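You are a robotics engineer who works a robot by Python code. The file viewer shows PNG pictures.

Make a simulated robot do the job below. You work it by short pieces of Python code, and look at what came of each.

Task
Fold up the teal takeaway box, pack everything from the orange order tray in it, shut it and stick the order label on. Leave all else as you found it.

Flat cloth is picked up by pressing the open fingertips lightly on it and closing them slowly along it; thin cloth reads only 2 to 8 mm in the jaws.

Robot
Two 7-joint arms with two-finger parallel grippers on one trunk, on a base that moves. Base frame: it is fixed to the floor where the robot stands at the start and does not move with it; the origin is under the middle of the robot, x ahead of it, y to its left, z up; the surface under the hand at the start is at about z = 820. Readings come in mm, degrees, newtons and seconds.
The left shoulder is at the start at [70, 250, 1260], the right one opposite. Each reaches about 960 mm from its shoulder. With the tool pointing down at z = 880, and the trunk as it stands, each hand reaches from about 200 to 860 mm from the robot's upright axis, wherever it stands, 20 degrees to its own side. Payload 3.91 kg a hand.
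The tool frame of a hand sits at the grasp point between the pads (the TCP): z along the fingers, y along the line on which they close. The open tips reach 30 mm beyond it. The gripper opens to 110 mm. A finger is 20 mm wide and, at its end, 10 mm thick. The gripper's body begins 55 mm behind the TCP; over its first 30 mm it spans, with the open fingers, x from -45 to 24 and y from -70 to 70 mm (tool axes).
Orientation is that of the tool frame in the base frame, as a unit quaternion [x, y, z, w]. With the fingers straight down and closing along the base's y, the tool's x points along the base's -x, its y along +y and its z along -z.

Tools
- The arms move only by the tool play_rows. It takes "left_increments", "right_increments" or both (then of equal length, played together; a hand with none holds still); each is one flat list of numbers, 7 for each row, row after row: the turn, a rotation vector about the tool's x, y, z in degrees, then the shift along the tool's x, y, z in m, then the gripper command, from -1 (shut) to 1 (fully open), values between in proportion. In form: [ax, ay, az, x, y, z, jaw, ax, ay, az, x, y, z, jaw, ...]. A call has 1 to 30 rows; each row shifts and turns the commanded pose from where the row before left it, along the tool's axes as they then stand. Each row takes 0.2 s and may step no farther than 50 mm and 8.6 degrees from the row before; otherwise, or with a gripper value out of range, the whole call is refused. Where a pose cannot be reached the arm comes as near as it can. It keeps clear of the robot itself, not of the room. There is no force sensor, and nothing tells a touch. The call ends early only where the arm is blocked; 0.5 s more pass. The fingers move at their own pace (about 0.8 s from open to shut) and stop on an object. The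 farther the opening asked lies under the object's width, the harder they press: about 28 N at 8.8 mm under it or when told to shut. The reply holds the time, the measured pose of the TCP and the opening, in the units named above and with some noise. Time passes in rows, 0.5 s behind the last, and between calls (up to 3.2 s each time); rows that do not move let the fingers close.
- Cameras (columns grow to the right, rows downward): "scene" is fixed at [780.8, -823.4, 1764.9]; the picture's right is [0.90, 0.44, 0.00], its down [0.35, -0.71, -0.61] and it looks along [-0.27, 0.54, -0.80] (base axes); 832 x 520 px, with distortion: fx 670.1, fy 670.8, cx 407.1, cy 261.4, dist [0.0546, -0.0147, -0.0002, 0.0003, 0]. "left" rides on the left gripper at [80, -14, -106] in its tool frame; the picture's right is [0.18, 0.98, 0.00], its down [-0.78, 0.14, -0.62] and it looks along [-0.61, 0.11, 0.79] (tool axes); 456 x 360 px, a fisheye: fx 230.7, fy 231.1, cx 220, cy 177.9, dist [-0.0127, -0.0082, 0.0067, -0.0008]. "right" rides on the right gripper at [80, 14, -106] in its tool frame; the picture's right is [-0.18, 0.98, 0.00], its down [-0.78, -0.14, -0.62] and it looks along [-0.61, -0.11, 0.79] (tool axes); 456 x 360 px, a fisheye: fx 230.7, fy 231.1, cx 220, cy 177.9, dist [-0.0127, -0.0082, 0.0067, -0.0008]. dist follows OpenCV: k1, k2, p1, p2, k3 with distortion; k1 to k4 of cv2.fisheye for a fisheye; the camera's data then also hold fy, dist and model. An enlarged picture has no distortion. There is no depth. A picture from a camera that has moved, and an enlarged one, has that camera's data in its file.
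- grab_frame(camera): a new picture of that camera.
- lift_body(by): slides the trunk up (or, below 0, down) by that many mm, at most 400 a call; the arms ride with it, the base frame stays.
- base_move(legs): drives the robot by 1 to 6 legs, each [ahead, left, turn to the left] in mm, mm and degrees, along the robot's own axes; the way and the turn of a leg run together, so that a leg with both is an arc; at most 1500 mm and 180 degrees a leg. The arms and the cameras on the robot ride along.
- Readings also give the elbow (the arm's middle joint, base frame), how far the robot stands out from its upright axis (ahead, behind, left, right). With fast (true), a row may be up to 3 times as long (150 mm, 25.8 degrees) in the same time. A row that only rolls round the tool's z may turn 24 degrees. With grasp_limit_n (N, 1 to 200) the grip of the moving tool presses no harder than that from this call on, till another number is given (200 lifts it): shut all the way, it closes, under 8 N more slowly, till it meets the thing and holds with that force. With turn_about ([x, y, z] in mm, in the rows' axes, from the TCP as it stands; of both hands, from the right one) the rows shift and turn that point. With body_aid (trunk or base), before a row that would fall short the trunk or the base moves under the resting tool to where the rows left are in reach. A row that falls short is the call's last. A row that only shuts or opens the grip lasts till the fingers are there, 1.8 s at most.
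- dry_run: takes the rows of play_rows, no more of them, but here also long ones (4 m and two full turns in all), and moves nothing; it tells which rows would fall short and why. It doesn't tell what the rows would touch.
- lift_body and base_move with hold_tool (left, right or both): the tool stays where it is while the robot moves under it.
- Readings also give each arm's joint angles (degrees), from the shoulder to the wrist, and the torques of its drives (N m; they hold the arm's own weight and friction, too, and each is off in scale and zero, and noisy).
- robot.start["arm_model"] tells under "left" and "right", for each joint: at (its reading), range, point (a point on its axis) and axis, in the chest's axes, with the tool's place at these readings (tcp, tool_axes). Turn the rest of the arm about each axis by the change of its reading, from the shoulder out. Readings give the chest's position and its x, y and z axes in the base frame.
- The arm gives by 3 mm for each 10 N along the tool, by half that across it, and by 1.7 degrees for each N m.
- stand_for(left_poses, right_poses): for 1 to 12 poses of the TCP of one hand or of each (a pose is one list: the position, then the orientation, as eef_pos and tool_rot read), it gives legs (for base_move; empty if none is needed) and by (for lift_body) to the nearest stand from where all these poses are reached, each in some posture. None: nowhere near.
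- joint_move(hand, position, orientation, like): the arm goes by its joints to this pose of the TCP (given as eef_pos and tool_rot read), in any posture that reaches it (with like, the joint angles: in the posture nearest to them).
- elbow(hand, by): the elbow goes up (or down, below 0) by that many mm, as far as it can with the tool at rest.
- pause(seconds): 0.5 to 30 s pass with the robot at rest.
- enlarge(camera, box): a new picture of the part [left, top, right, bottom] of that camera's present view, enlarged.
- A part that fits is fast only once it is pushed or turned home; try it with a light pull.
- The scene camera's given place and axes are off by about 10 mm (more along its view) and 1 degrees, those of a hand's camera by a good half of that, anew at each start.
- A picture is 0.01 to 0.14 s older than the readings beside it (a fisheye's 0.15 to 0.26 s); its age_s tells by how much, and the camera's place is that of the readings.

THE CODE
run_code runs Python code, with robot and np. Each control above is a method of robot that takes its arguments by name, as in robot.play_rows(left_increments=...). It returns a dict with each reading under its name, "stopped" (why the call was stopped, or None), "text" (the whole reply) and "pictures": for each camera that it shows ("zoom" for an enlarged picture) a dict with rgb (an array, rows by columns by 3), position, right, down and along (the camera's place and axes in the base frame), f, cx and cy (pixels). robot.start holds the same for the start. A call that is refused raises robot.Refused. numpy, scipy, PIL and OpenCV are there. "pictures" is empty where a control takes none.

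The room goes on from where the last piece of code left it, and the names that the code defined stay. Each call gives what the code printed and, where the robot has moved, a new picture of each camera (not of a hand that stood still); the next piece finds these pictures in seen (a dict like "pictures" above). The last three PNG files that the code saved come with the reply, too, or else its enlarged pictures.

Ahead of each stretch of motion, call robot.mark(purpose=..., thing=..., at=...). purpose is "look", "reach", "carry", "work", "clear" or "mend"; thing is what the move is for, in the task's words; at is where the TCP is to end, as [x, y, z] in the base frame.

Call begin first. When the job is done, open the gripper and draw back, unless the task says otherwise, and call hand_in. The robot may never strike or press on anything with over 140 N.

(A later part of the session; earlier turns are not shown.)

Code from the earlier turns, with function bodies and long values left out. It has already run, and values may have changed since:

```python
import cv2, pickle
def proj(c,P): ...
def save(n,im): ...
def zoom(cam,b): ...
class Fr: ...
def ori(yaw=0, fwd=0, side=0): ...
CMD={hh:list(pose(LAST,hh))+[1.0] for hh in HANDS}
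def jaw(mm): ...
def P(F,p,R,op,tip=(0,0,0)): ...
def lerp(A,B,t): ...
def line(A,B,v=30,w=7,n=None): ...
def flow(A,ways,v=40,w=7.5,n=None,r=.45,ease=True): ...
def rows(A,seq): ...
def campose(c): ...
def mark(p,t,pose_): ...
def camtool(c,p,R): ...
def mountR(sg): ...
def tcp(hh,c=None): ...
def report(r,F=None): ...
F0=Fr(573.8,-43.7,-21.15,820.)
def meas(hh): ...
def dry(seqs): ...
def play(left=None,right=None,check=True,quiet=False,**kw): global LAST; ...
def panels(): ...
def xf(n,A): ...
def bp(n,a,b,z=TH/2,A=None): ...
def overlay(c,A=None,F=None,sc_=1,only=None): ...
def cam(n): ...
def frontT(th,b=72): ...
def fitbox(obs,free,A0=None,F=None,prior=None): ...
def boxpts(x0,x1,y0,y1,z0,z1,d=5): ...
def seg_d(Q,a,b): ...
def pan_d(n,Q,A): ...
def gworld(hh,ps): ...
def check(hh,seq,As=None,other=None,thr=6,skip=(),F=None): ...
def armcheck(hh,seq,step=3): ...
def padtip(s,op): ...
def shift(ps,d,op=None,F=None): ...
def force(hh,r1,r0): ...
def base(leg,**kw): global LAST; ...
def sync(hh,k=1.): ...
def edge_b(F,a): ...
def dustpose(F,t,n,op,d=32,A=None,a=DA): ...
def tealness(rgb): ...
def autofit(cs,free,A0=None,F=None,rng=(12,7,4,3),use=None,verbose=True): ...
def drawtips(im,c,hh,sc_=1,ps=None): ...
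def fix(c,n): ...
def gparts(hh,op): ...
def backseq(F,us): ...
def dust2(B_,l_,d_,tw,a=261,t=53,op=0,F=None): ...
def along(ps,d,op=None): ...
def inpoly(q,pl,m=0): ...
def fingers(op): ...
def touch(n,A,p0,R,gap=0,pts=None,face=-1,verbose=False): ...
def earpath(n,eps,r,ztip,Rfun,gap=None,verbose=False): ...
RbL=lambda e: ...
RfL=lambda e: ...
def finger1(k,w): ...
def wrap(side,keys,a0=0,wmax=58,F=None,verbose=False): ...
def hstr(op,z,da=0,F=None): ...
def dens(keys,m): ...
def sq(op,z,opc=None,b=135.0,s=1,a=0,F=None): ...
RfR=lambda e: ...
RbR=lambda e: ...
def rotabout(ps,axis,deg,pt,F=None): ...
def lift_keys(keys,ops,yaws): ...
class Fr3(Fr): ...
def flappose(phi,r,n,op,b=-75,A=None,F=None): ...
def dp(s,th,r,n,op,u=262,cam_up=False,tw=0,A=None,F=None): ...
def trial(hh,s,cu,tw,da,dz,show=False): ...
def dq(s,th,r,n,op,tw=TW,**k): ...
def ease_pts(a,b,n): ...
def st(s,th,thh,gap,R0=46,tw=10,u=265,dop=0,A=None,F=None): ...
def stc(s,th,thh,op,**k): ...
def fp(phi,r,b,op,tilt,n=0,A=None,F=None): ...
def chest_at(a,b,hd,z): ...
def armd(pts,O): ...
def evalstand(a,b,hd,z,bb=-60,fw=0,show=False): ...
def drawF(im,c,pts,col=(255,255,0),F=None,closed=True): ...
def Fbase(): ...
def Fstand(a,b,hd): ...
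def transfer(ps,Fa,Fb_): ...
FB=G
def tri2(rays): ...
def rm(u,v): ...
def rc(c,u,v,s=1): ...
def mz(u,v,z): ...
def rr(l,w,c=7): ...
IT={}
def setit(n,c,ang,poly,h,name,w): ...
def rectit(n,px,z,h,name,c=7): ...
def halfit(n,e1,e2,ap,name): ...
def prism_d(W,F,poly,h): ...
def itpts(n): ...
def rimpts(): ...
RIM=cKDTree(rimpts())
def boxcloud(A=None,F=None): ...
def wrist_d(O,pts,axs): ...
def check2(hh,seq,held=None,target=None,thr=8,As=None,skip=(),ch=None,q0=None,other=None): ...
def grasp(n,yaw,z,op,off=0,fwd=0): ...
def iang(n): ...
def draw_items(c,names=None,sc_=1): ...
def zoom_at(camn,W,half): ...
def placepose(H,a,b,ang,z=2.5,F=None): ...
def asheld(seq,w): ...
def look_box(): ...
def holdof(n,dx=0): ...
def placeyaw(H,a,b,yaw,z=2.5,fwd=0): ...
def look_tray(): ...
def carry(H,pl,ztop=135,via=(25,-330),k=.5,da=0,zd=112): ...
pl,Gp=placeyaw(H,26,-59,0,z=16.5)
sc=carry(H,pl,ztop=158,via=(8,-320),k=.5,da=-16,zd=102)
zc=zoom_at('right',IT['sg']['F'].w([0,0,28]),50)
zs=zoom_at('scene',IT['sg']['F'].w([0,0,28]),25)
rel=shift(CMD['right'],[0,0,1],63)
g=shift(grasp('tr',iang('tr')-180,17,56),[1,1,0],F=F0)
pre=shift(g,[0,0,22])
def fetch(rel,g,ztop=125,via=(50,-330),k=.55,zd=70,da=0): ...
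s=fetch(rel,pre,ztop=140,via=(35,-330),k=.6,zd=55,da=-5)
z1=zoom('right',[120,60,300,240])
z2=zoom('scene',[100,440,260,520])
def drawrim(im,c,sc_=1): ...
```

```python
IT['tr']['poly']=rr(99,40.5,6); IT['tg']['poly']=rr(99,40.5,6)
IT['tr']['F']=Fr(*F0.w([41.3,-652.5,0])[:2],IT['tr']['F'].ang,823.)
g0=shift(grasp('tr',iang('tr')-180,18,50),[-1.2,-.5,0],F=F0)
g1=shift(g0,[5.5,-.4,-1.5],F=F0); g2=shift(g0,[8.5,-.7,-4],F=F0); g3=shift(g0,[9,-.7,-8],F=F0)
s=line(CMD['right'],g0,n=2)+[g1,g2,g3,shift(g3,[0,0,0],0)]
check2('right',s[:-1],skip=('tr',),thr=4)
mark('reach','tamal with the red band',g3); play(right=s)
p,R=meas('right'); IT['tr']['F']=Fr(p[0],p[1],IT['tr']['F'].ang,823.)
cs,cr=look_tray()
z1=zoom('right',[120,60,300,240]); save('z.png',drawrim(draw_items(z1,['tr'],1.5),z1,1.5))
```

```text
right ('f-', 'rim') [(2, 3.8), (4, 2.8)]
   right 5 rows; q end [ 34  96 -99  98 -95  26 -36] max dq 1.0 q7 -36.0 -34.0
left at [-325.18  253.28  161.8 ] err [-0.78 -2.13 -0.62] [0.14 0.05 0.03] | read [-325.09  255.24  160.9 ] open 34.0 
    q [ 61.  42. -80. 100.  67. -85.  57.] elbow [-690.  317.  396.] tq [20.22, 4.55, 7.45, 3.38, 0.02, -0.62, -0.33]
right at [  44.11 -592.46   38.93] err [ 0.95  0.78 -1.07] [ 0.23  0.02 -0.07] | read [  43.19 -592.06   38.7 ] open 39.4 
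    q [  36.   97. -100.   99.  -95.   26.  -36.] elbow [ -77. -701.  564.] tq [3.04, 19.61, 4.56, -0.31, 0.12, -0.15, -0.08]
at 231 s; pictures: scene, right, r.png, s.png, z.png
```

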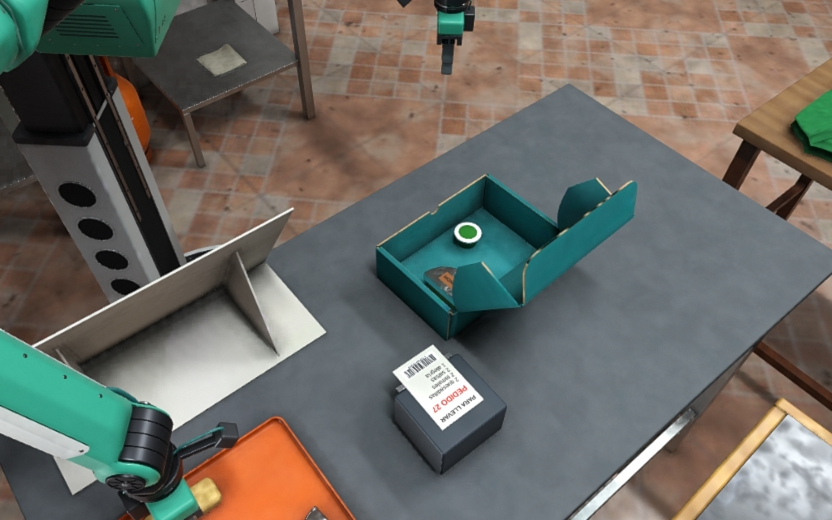

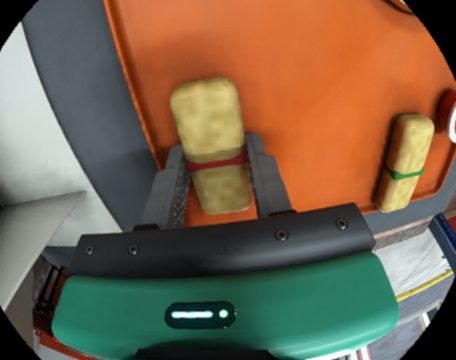

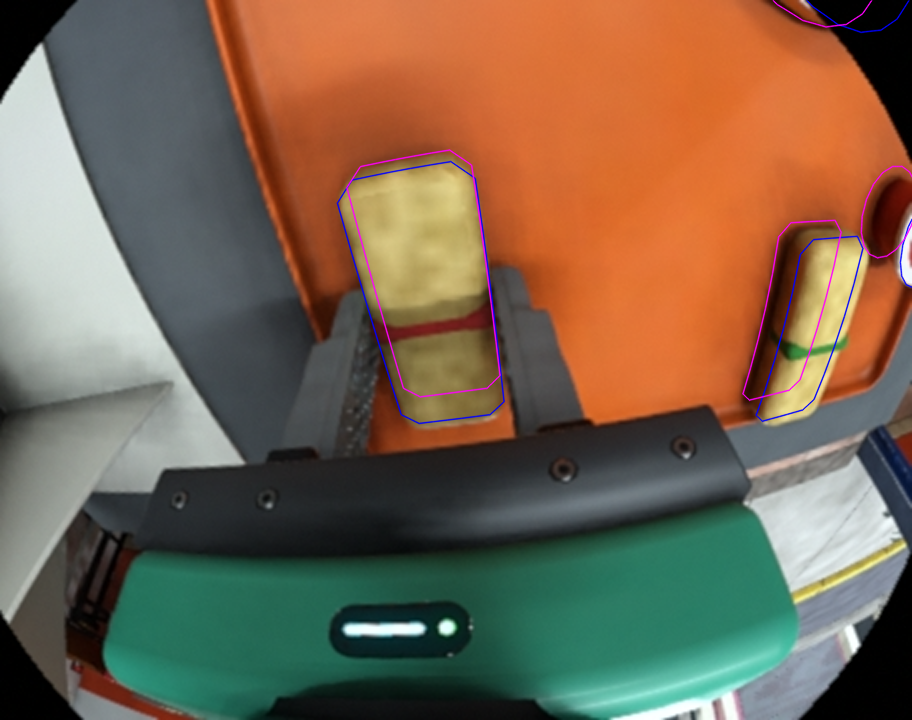

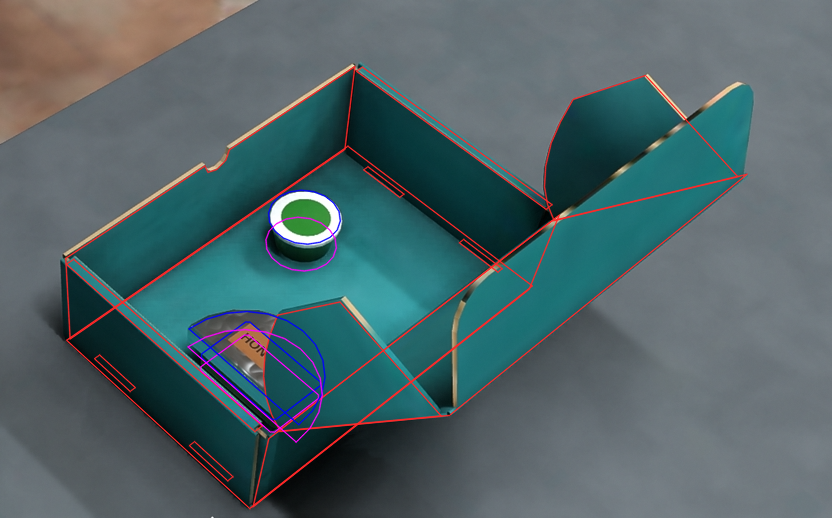

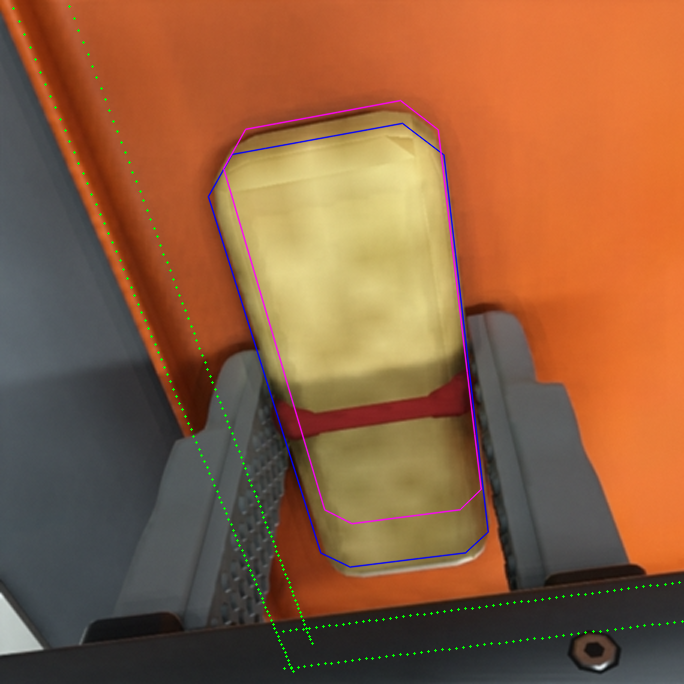

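```python
EB=np.array([-1.5,-.7,1.5])
H=holdof('tr'); print(H[1])
for a_,b_ in ((28,77),(26,80)):
    pl,Gp=placeyaw(H,a_,b_,0,z=2.5)
    sc=carry(H,pl,ztop=140,via=(40,-340),k=.25,da=-14,zd=112); q=check2('right',asheld(sc,39.5),held=H,thr=9)
    check2('right',[shift(pl,[0,0,0],47)],skip=('tr',),q0=q)
```

```text
[ 0.    0.   35.82]
   right ('held', 'dR') [(13, 5.6)]
   right ('held', 'sg') [(20, 6.4), (21, 7.6)]
   right ('arm', 'box') [(20, 16), (21, 9)]
   right ('f+', 'floor') [(21, 7.8)]
   right ('f-', 'floor') [(21, 7.8)]
   right ('body', 'iL') [(21, 7.9)]
   right ('body', 'sL') [(21, 7.8)]
   right ('body', 'oL') [(21, 8.2)]
   right ('held', 'B') [(21, 6.3)]
   right 22 rows; q end [  60   22  -85   58 -111   70  -96] max dq 9.0 q7 -96.0 -25.0
   right ('f+', 'iL') [(0, 6.5)]
   right ('f+', 'sL') [(0, 6.7)]
   right ('f+', 'floor') [(0, 7.8)]
   right ('f-', 'floor') [(0, 7.8)]
   right ('body', 'iL') [(0, 7.9)]
   right ('body', 'sL') [(0, 7.8)]
   right ('arm', 'box') [(0, 9)]
   right 1 rows; q end [  60   22  -85   58 -111   70  -96] max dq 0 q7 -96.0 -96.0
   right ('held', 'dR') [(13, 6.7)]
   right ('f+', 'iL') [(19, 7.3), (20, 7.3), (21, 7.3)]
   right ('f+', 'sL') [(19, 7.3), (20, 7.4), (21, 7.4)]
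   right ('held', 'sg') [(20, 7.4), (21, 8.6)]
   right ('arm', 'box') [(20, 15), (21, 8)]
   right ('f+', 'floor') [(21, 7.8)]
   right ('f-', 'floor') [(21, 7.8)]
   right ('body', 'iL') [(21, 8.2)]
   right ('body', 'sL') [(21, 7.8)]
   right ('body', 'oL') [(21, 7.9)]
   right ('held', 'B') [(21, 8.3)]
   right 22 rows; q end [  60   21  -85   57 -111   70  -96] max dq 9.0 q7 -96.0 -25.0
   right ('f+', 'iL') [(0, 3.5)]
   right ('f+', 'sL') [(0, 3.7)]
   right ('f+', 'floor') [(0, 7.8)]
   right ('f-', 'floor') [(0, 7.8)]
   right ('body', 'sL') [(0, 7.8)]
   right ('body', 'oL') [(0, 7.9)]
   right ('arm', 'box') [(0, 8)]
   right 1 rows; q end [  60   21  -85   57 -111   70  -96] max dq 0 q7 -96.0 -96.0
at 231 s; pictures: none, as the robot has not moved
```

```python
pl,Gp=placeyaw(H,27,76,0,z=2.5)
sc=carry(H,pl,ztop=140,via=(24,-340),k=.25,da=-16,zd=112); q=check2('right',asheld(sc,39.5),held=H,thr=7)
print([tuple(np.round(FB.l(p[0])).astype(int).tolist()) for p in sc[-6:]])
sc[-3]=shift(sc[-3],[3,0,0]); sc[-2]=shift(sc[-2],[2,0,0])
q=check2('right',asheld(sc[-4:],39.5),held=H,thr=7,q0=q)
```

```text
right ('held', 'sg') [(20, 4.8), (21, 6.2)]
   right ('arm', 'box') [(20, 17), (21, 10)]
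   right 22 rows; q end [  60   22  -85   58 -111   70  -96] max dq 9.0 q7 -96.0 -23.0
[(13, 4, 153), (13, 43, 150), (16, 73, 125), (22, 77, 83), (26, 77, 52), (29, 77, 37)]
   right ('held', 'sg') [(2, 6.1), (3, 6.2)]
   right ('arm', 'box') [(2, 16), (3, 10)]
   right 4 rows; q end [  61   22  -86   58 -110   70  -96] max dq 7.0 q7 -96.0 -88.0
at 231 s; pictures: none, as the robot has not moved
```

```python
mark('carry','tamal with the red band',pl)
play(right=sc)
IT['tr']['F']=Gp
cs,cr=look_box()
rel=shift(pl,[0,0,0],47)
g=shift(grasp('tg',iang('tg')-180,11,56),[1,1,0],F=F0); s=fetch(rel,g,ztop=135,via=(55,-340),k=.65,da=-8); q=check2('right',s,skip=('tr',),thr=7)
```

```text
left at [-325.91  254.85  162.56] err [-1.51 -0.56  0.14] [ 0.23 -0.08  0.04] | read [-326.87  257.01  160.1 ] open 34.0 
    q [ 61.  42. -80. 101.  67. -85.  58.] elbow [-695.  317.  395.] tq [20.21, 4.76, 7.63, 3.66, 0.03, -0.64, -0.28]
right at [27.65 75.97 39.06] err [-0.85 -0.73  2.24] [-0.02  0.1   0.03] | read [25.98 75.8  38.3 ] open 39.5 
    q [  60.   23.  -84.   62. -112.   72.  -94.] elbow [ -20. -272.  356.] tq [24.87, 1.81, 7.94, 3.7, 0.31, -0.18, -0.16]
   right ('arm', 'box') [(0, 17)]
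   right ('f+', 'dR') [(7, 5.7)]
   right ('f-', 'tg') [(20, 6.8), (21, 6.8)]
   right 22 rows; q end [ 39  86 -94  64 -61  41 -77] max dq 9.0 q7 -94.0 -41.0
at 236 s; pictures: scene, right, s.png, r.png
```

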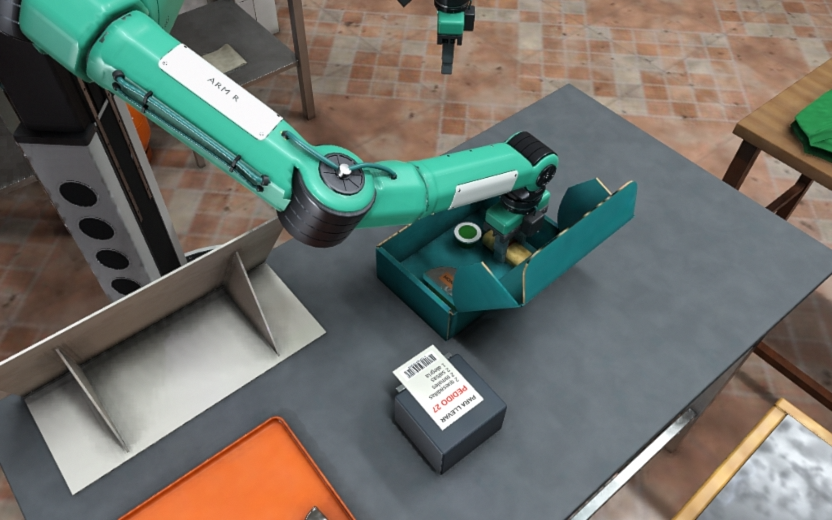

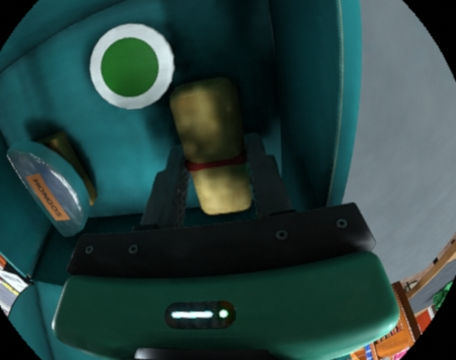

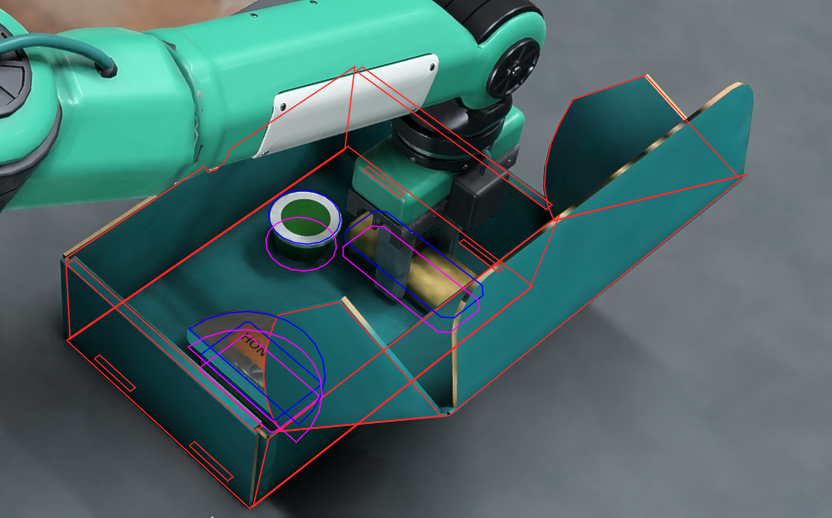

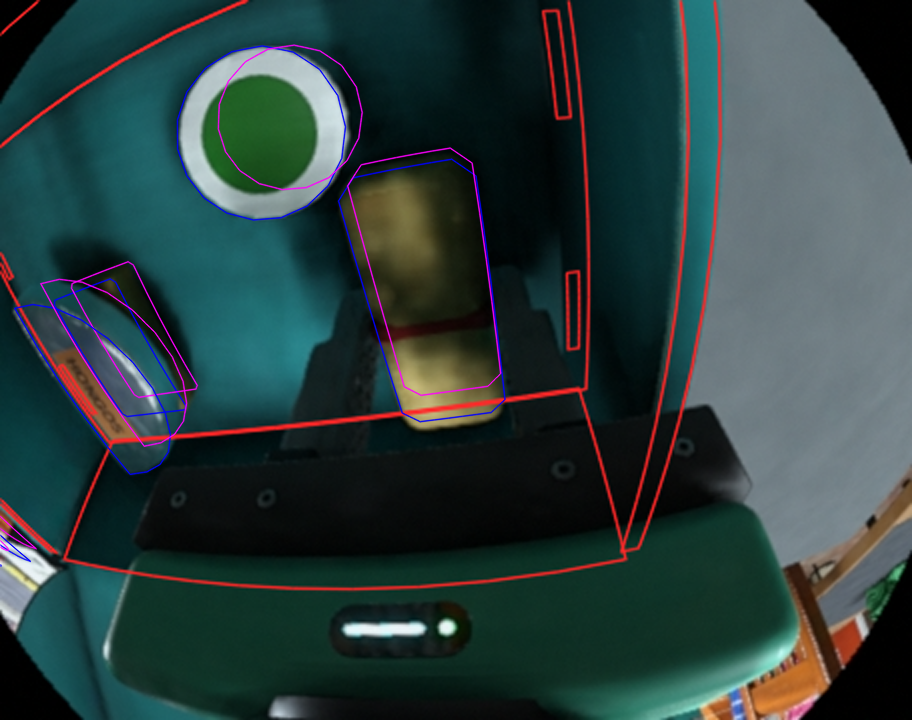

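```python
IT['tg']['F']=Fr(*F0.w([209.5,-702.5,0])[:2],IT['tg']['F'].ang,823.)
g=shift(grasp('tg',iang('tg')-180,11,56),[0.5,0.5,0],F=F0); s=fetch(rel,g,ztop=135,via=(36,-340),k=.65,da=-12); q=check2('right',s,skip=('tr',),thr=7)
mark('clear','tamal with the red band',rel); play(right=[rel],quiet=True)
mark('reach','tamal with the green band',g); play(right=s+[shift(g,[0,0,0],0)])
cs,cr=look_tray()
H=holdof('tg'); print(H[1]); pl,Gp=placeyaw(H,28,9,0,z=2.5)
sc=carry(H,pl,ztop=140,via=(22,-330),k=.3,da=-16,zd=112); sc[-3]=shift(sc[-3],[3,0,0]); sc[-2]=shift(sc[-2],[2,0,0]); q=check2('right',asheld(sc,39.5),held=H,thr=7)
check2('right',[shift(pl,[0,0,0],47)],skip=('tg',),q0=q,thr=7)
```

```text
right ('arm', 'box') [(0, 17)]
   right 22 rows; q end [ 39  86 -94  64 -61  41 -78] max dq 9.0 q7 -94.0 -39.0
left at [-323.92  253.12  161.69] err [ 0.48 -2.3  -0.73] [ 0.07 -0.07 -0.03] | read [-325.02  255.59  160.8 ] open 34.0 
    q [ 61.  42. -80. 101.  67. -85.  57.] elbow [-693.  315.  390.] tq [20.24, 4.33, 7.55, 3.4, 0.08, -0.61, -0.33]
right at [ 202.11 -641.45   40.04] err [-2.36 -1.32 -0.96] [ 0.04  0.05 -0.18] | read [ 200.8  -638.92   40.5 ] open 39.5 
    q [ 34.  87. -88.  66. -63.  40. -76.] elbow [ -48. -674.  507.] tq [5.89, 22.57, 5.27, -3.2, 0.14, -0.09, -0.06]
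[-0.34  0.   37.27]
   right ('held', 'rim') [(0, 6.1)]
   right ('held', 'sg') [(21, 5.3), (22, 5.4)]
   right ('f-', 'qh') [(22, 3.4)]
   right ('held', 'B') [(22, 6.3)]
   right 23 rows; q end [  56   32  -82   73 -115   72  -92] max dq 8.0 q7 -92.0 -33.0
   right ('f+', 'tr') [(0, 6.6)]
   right ('f-', 'qh') [(0, -0.3)]
   right 1 rows; q end [  56   32  -82   73 -114   72  -92] max dq 0 q7 -92.0 -92.0
at 244 s; pictures: scene, right, r.png, s.png
```

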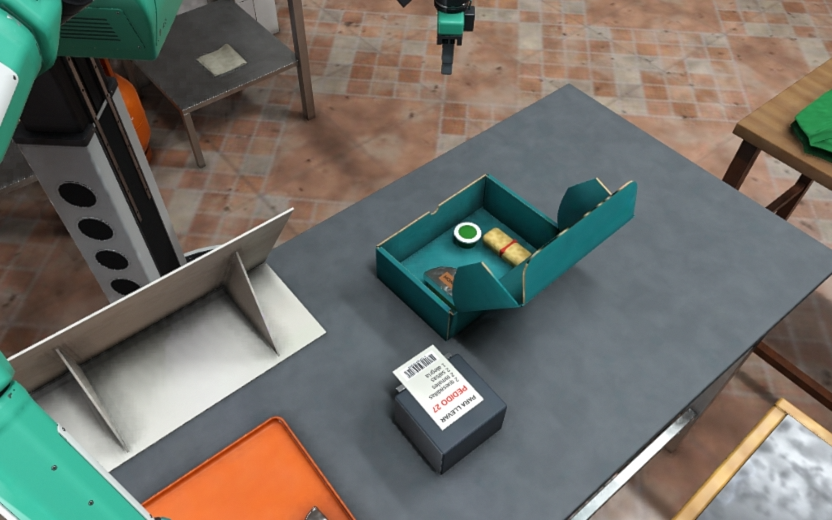

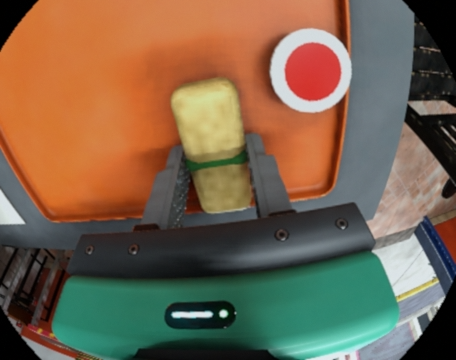

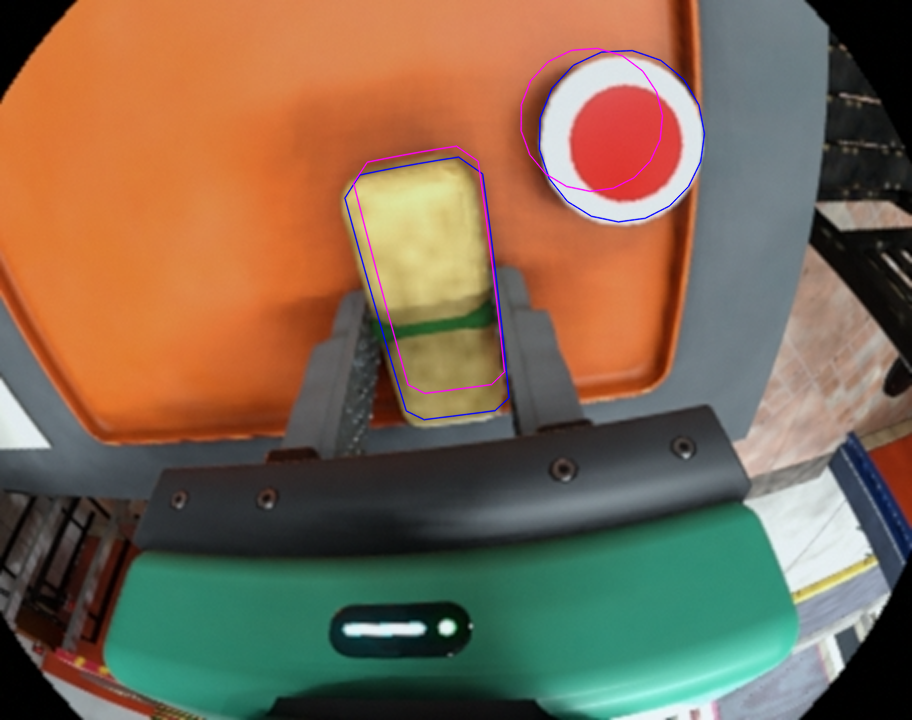

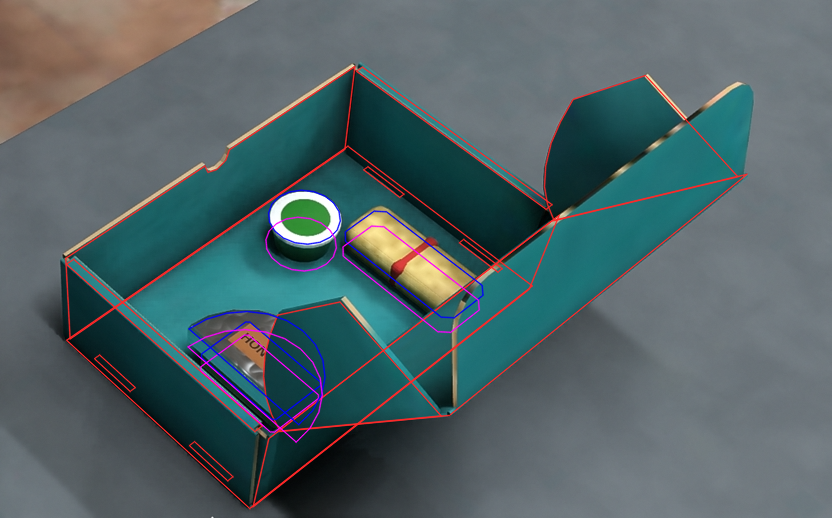

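```python
pl,Gp=placeyaw(H,28,12,0,z=2.5)
sc=carry(H,pl,ztop=140,via=(22,-330),k=.3,da=-16,zd=112); sc[-3]=shift(sc[-3],[3,0,0]); sc[-2]=shift(sc[-2],[2.5,0,0]); q=check2('right',asheld(sc,39.5),held=H,thr=6)
check2('right',[shift(pl,[0,0,0],46)],skip=('tg',),q0=q,thr=7)
mark('carry','tamal with the green band',pl)
play(right=sc)
IT['tg']['F']=Gp
cs,cr=look_box()
rel=shift(pl,[0,0,0],46)
for yaw in (iang('qq'),iang('qq')-180):
    g=shift(grasp('qq',yaw,9.5,66),[1,0,0],F=F0); s=fetch(rel,g,ztop=158,via=(30,-330),k=.5,da=-8); q=check2('right',s,skip=('tg',),thr=7)
```

```text
right ('held', 'sg') [(21, 4.3), (22, 3.9)]
   right 23 rows; q end [  56   32  -82   72 -115   72  -92] max dq 8.0 q7 -92.0 -33.0
   right ('f+', 'tr') [(0, 5.2)]
   right ('f-', 'qh') [(0, 3.2)]
   right 1 rows; q end [  57   32  -82   72 -114   72  -92] max dq 0 q7 -92.0 -92.0
left at [-327.79  254.59  161.24] err [-3.39 -0.83 -1.19] [ 0.16 -0.12 -0.04] | read [-327.54  255.45  161.2 ] open 34.0 
    q [ 61.  42. -80. 101.  67. -85.  58.] elbow [-693.  312.  397.] tq [19.94, 3.59, 7.51, 3.58, 0.05, -0.56, -0.36]
right at [26.   15.49 47.24] err [-3.16  2.79  8.96] [-0.24  0.01 -0.04] | read [26.38 16.79 46.6 ] open 39.8 
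    q [  58.   32.  -84.   74. -113.   72.  -91.] elbow [  -0. -336.  359.] tq [15.57, 2.26, 3.88, 2.38, 0.5, -0.38, -0.11]
   right ('f+', 'qq') [(16, 6.7), (17, 6.0)]
   right ('f-', 'qq') [(16, 6.9), (17, 6.1)]
   right ('f+', 'rim') [(17, 5.9)]
   right 18 rows; q end [  46   79  -89   72  -84   48 -147] max dq 8.0 q7 -147.0 -86.0
   right ('f+', 'qq') [(26, 6.8), (27, 6.1)]
   right ('f-', 'qq') [(26, 6.7), (27, 6.0)]
   right ('f-', 'rim') [(27, 5.9)]
   right 28 rows; q end [ 40  78 -81  72 -86  49  33] max dq 9.0 q7 -91.0 35.0
at 249 s; pictures: scene, right, s.png, r.png
```

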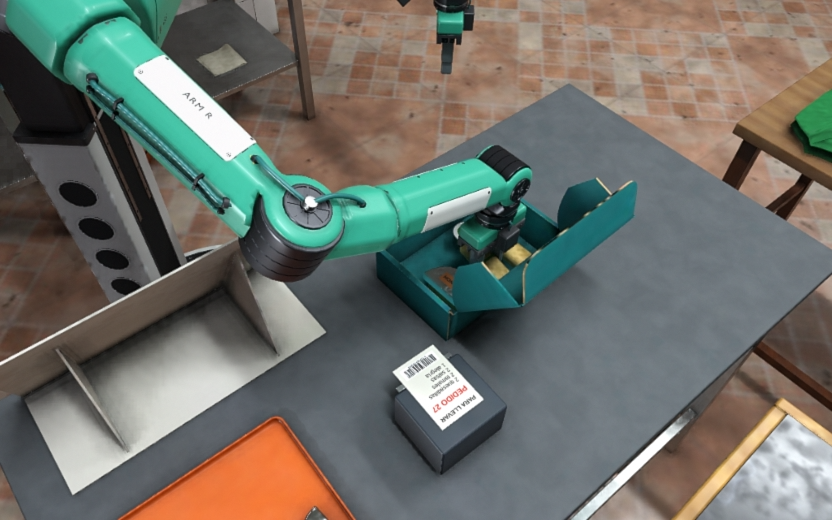

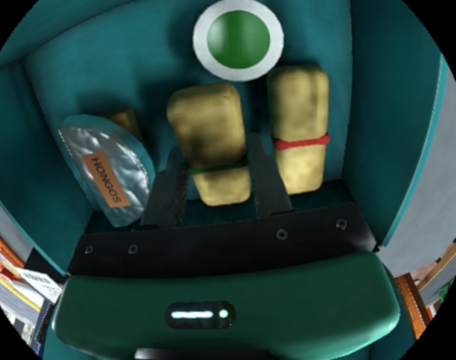

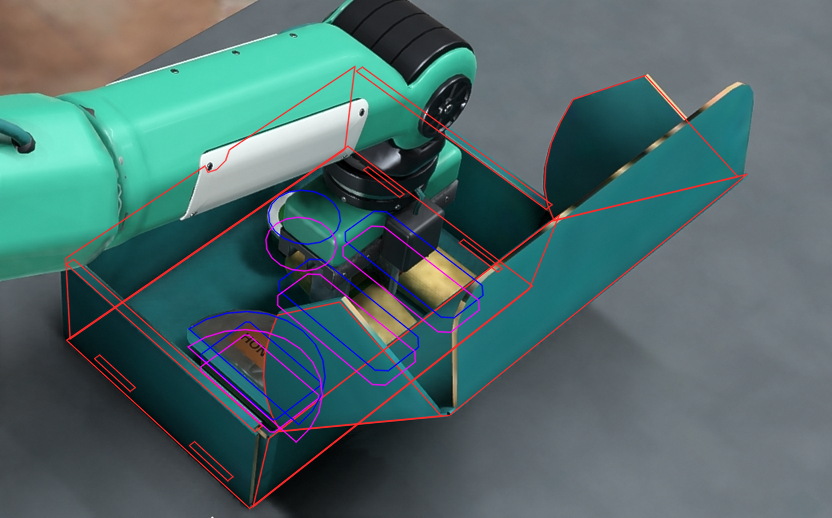

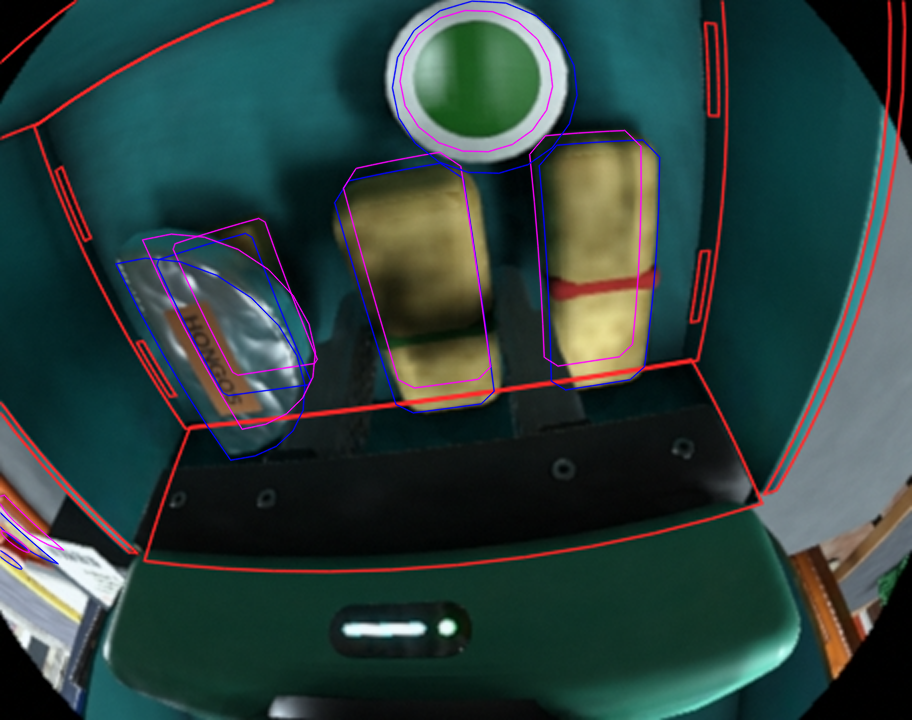

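```python
z1=zoom('right',[150,0,300,150]); z2=zoom('right',[130,90,280,240]); zs=zoom('scene',[440,200,560,290])
def br(im,g=.6): return (255*(im/255.)**g).astype(np.uint8)
save('z.png',cv2.resize(np.hstack([br(z1['rgb']),br(z2['rgb'])]),None,fx=1.7,fy=1.7,interpolation=cv2.INTER_CUBIC)); save('s.png',br(zs['rgb']))
zl=zoom('left',[0,60,70,200]); save('l.png',zl['rgb'])
```

```text
at 249 s; pictures: z.png, s.png, l.png
```

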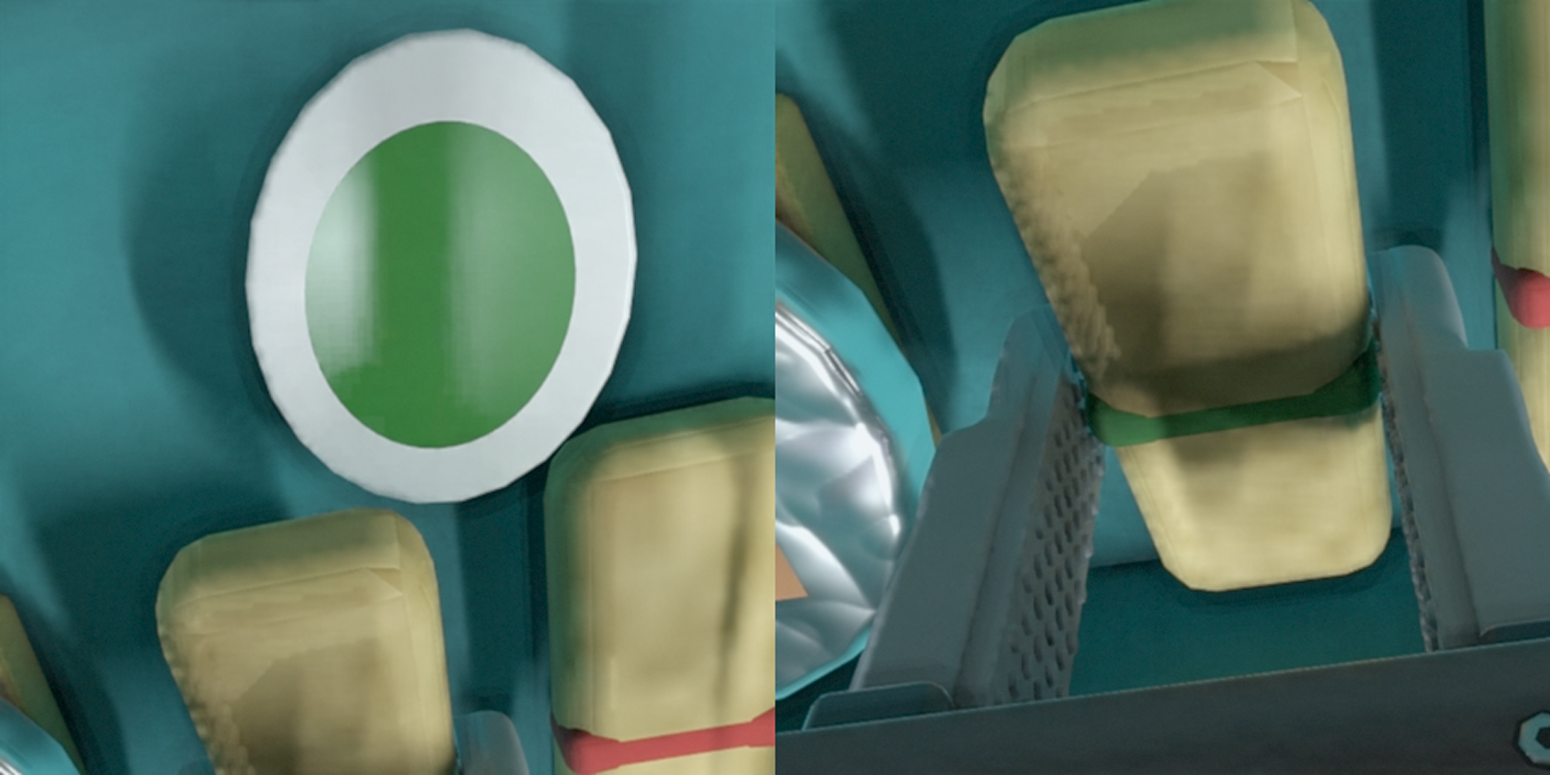

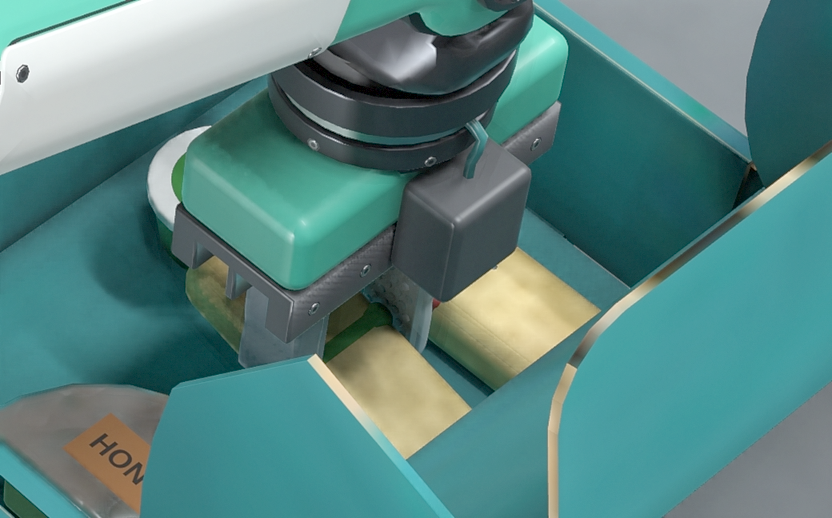

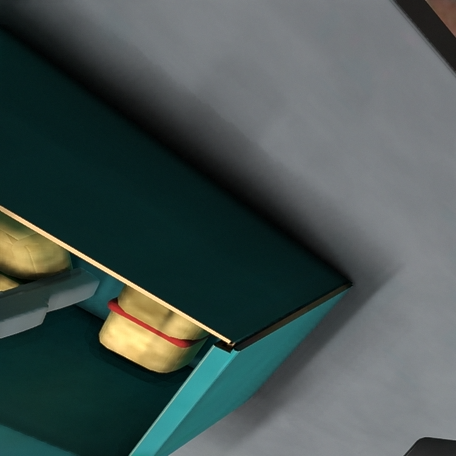

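```python
IT['sg']['F']=Fr(*FB.w([-46,40.4,0])[:2],FB.ang,822.5)
def tp(a,b,z,yaw): return P(FB,[a,b,z],ori(yaw),0)
s=[tp(28.5,14,46,0),tp(30,13.5,49,4),tp(31,12.8,47,7.5),tp(31,12.8,41,7.5),tp(31,12.8,36,7.5)]
mark('mend','tamal with the green band',s[-1])
play(right=s)
p,R=meas('right'); IT['tg']['F']=Fr(p[0],p[1],FB.ang+7.5,822.5)
cs,cr=look_box()
```

```text
left at [-326.6   254.5   161.95] err [-2.21 -0.91 -0.47] [ 0.11 -0.05  0.  ] | read [-326.3   256.38  160.3 ] open 34.0 
    q [ 61.  42. -80. 101.  67. -85.  58.] elbow [-693.  312.  397.] tq [19.83, 3.83, 7.6, 3.23, -0.04, -0.67, -0.33]
right at [27.58 14.38 38.48] err [-3.42  1.58  2.48] [-0.18 -0.16  0.16] | read [27.52 14.45 37.9 ] open 39.9 
    q [  58.   32.  -85.   73. -113.   71.  -98.] elbow [   2. -335.  360.] tq [21.02, 3.75, 7.32, 2.58, 0.08, -0.28, -0.16]
at 250 s; pictures: scene, right, s.png, r.png
```

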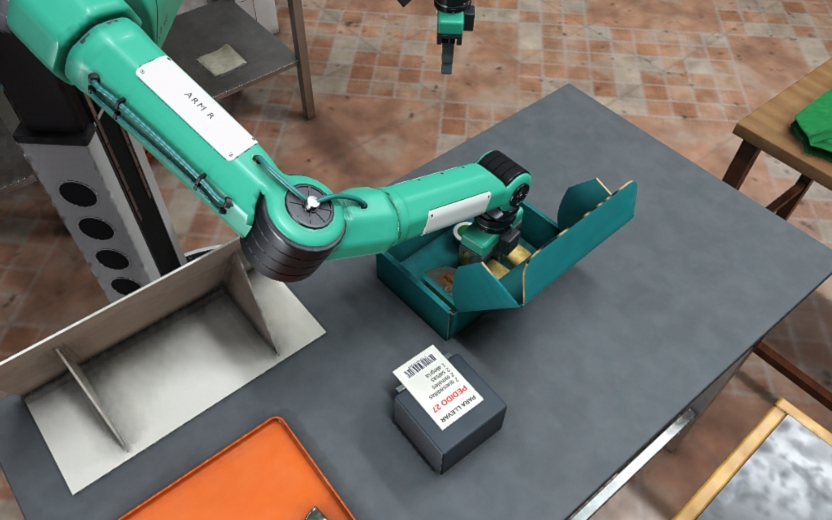

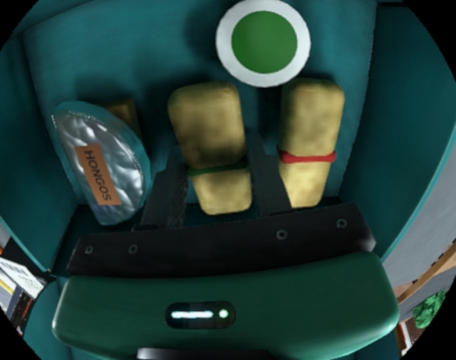

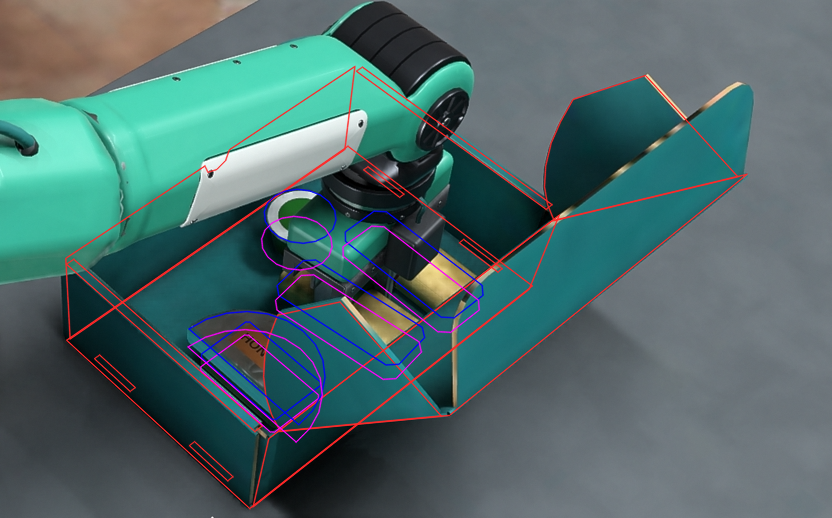

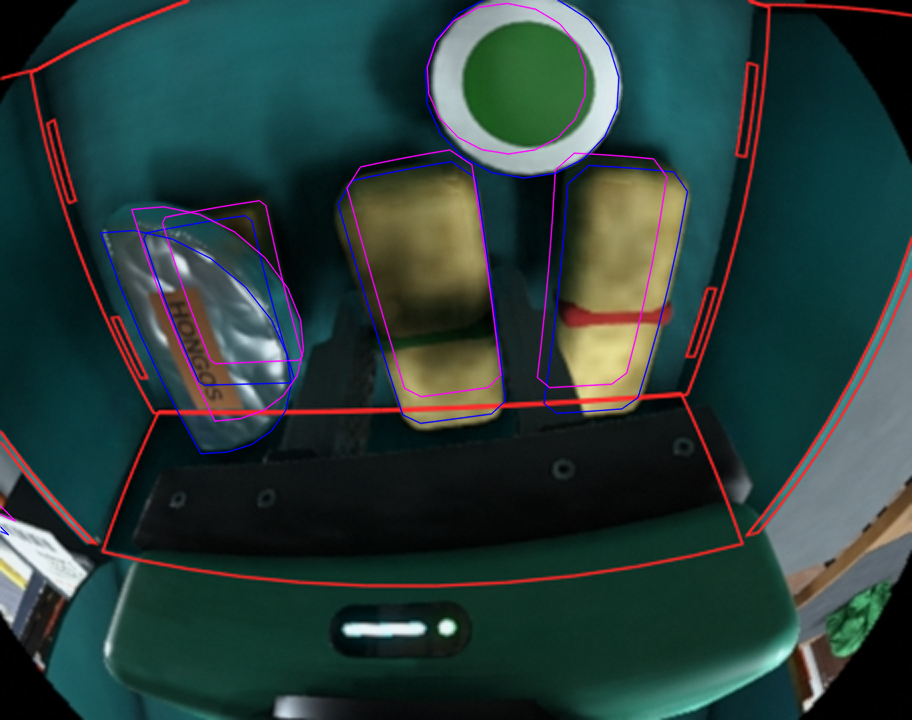

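```python
rel=shift(CMD['right'],[0,0,1],47)
g=shift(grasp('qq',iang('qq'),9.5,66),[1.5,0,0],F=F0); s=fetch(rel,g,ztop=158,via=(30,-330),k=.5,da=-8); q=check2('right',s,skip=('tg',),thr=6)
mark('clear','tamal with the green band',rel); play(right=[rel],quiet=True)
mark('reach','quesadilla QUESO',g); play(right=s+[shift(g,[0,0,0],0)])
cs,cr=look_tray()
H=holdof('qq'); print(H[1]); pl,Gp=placeyaw(H,26,-61,0,z=36.5)
sc=carry(H,pl,ztop=158,via=(8,-320),k=.5,da=-18,zd=85); q=check2('right',asheld(sc,53.6),held=H,thr=9)
check2('right',[shift(pl,[0,0,0],64)],skip=('qq',),q0=q,thr=7)
```

```text
right ('f+', 'rim') [(17, 5.8)]
   right ('f+', 'qq') [(17, 5.9)]
   right 18 rows; q end [  47   79  -89   72  -84   48 -147] max dq 8.0 q7 -147.0 -92.0
left at [-325.53  255.5   161.68] err [-1.14  0.08 -0.74] [ 0.04 -0.06  0.  ] | read [-325.91  255.13  159.8 ] open 34.0 
    q [ 61.  42. -80. 100.  67. -85.  57.] elbow [-690.  315.  396.] tq [20.03, 4.55, 7.94, 3.71, 0.02, -0.68, -0.36]
right at [ 209.09 -481.2    39.22] err [-2.28  0.4  -0.28] [-0.35  0.21 -0.08] | read [ 207.4  -479.64   39.2 ] open 53.4 
    q [  45.   80.  -88.   74.  -85.   47. -146.] elbow [ -26. -636.  481.] tq [10.32, 18.67, 7.03, -0.81, 0.25, -0.23, -0.15]
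[-1.55  0.   36.21]
   right ('f+', 'qh') [(16, 5.2)]
   right ('f-', 'qh') [(16, 5.7)]
   right ('held', 'qh') [(16, -1.0)]
   right 17 rows; q end [  57   44  -83   87 -114   73  -89] max dq 8.0 q7 -146.0 -84.0
   right ('f+', 'qh') [(0, 6.1)]
   right 1 rows; q end [  57   44  -83   87 -114   73  -89] max dq 0 q7 -89.0 -89.0
at 258 s; pictures: scene, right, r.png, s.png
```

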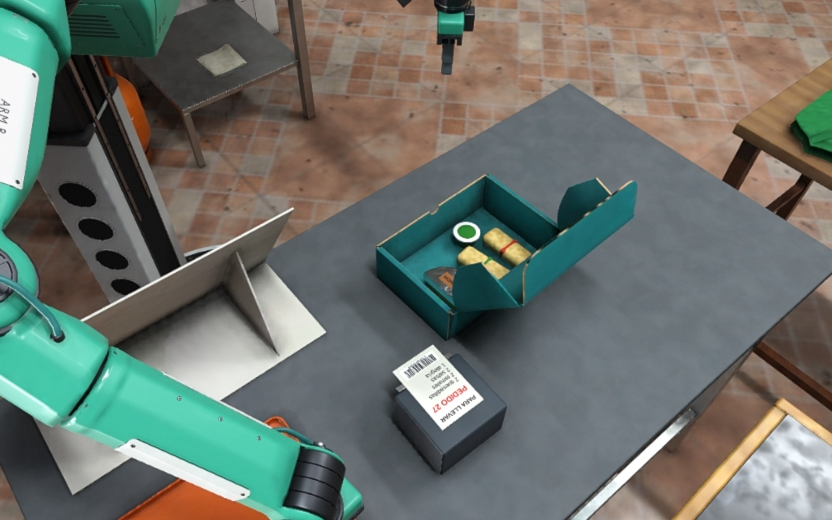

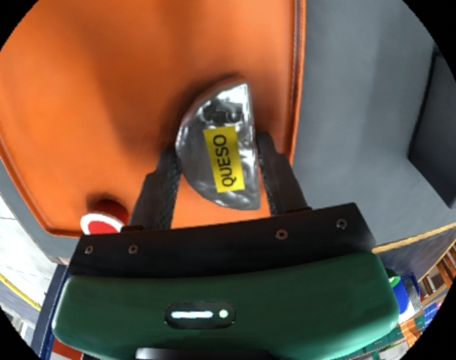

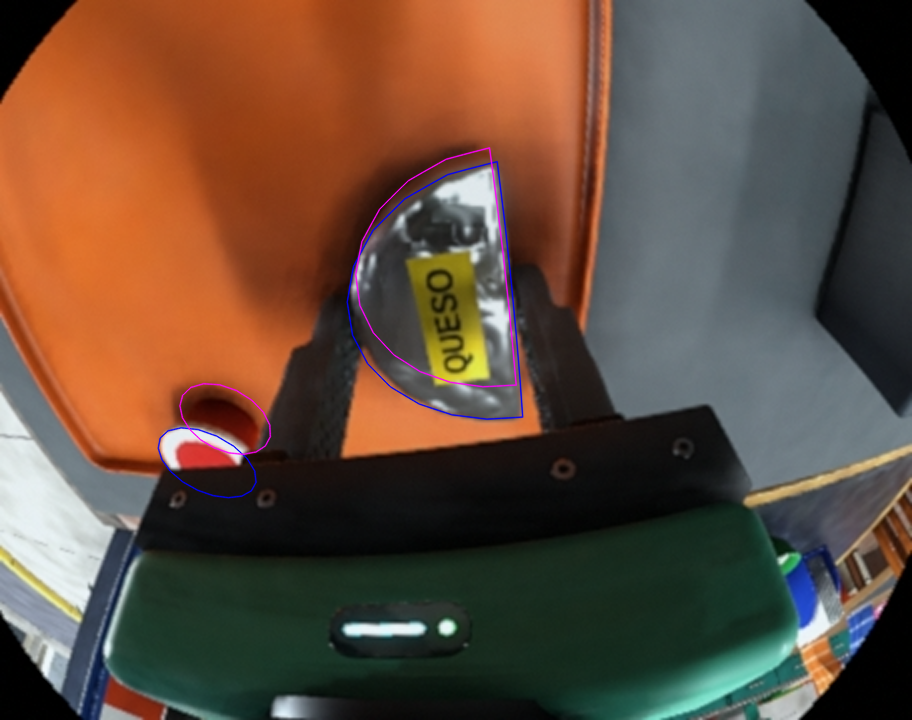

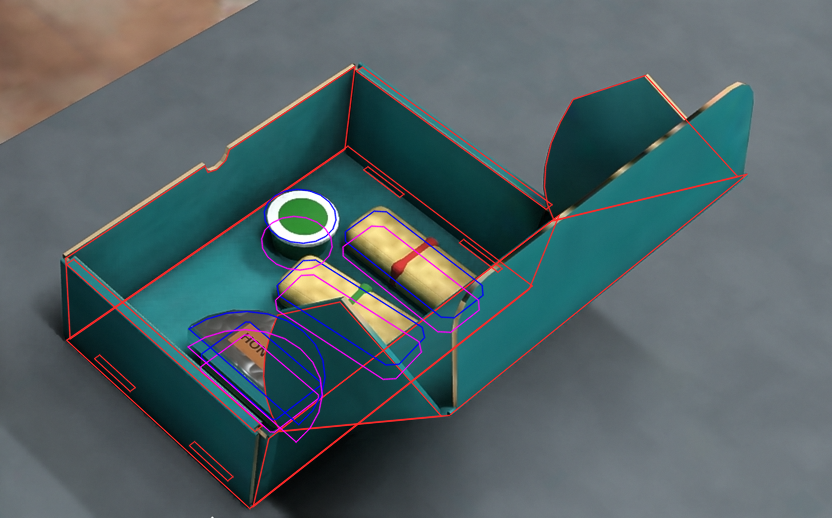

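```python
mark('carry','quesadilla QUESO',pl)
play(right=sc)
IT['qq']['F']=Gp
cs,cr=look_box()
rel=shift(pl,[0,0,.5],64)
for yaw,fw in ((-15,0),(-15,10),(0,10)):
    g=shift(grasp('sr',yaw,13,62,fwd=fw),[2,0,0],F=F0); s=fetch(rel,g,ztop=158,via=(30,-330),k=.4,da=-8); print(yaw,fw); q=check2('right',s,skip=('qq',),thr=6); print(dry({'right':s}))
```

```text
left at [-326.59  253.99  161.4 ] err [-2.19 -1.43 -1.02] [0.07 0.06 0.06] | read [-326.65  255.91  159.7 ] open 34.0 
    q [ 61.  42. -80. 101.  67. -85.  58.] elbow [-691.  312.  396.] tq [20.02, 4.24, 7.7, 3.11, 0.09, -0.56, -0.31]
right at [ 22.29 -59.19  71.68] err [-3.66  1.11  0.47] [-0.3   0.18 -0.4 ] | read [ 21.39 -57.92  70.7 ] open 53.4 
    q [  57.   44.  -84.   89. -114.   72.  -88.] elbow [  18. -415.  382.] tq [18.32, 5.92, 7.93, 2.7, 0.14, -0.14, -0.21]
-15 0
   right 19 rows; q end [  42   77  -87   51  -67   50 -155] max dq 10.0 q7 -155.0 -84.0
True
-15 10
   right 19 rows; q end [  43   81  -91   62  -78   37 -141] max dq 8.0 q7 -141.0 -82.0
True
0 10
   right 19 rows; q end [  43   82  -92   62  -73   35 -161] max dq 9.0 q7 -161.0 -85.0
True
at 262 s; pictures: scene, right, s.png, r.png
```

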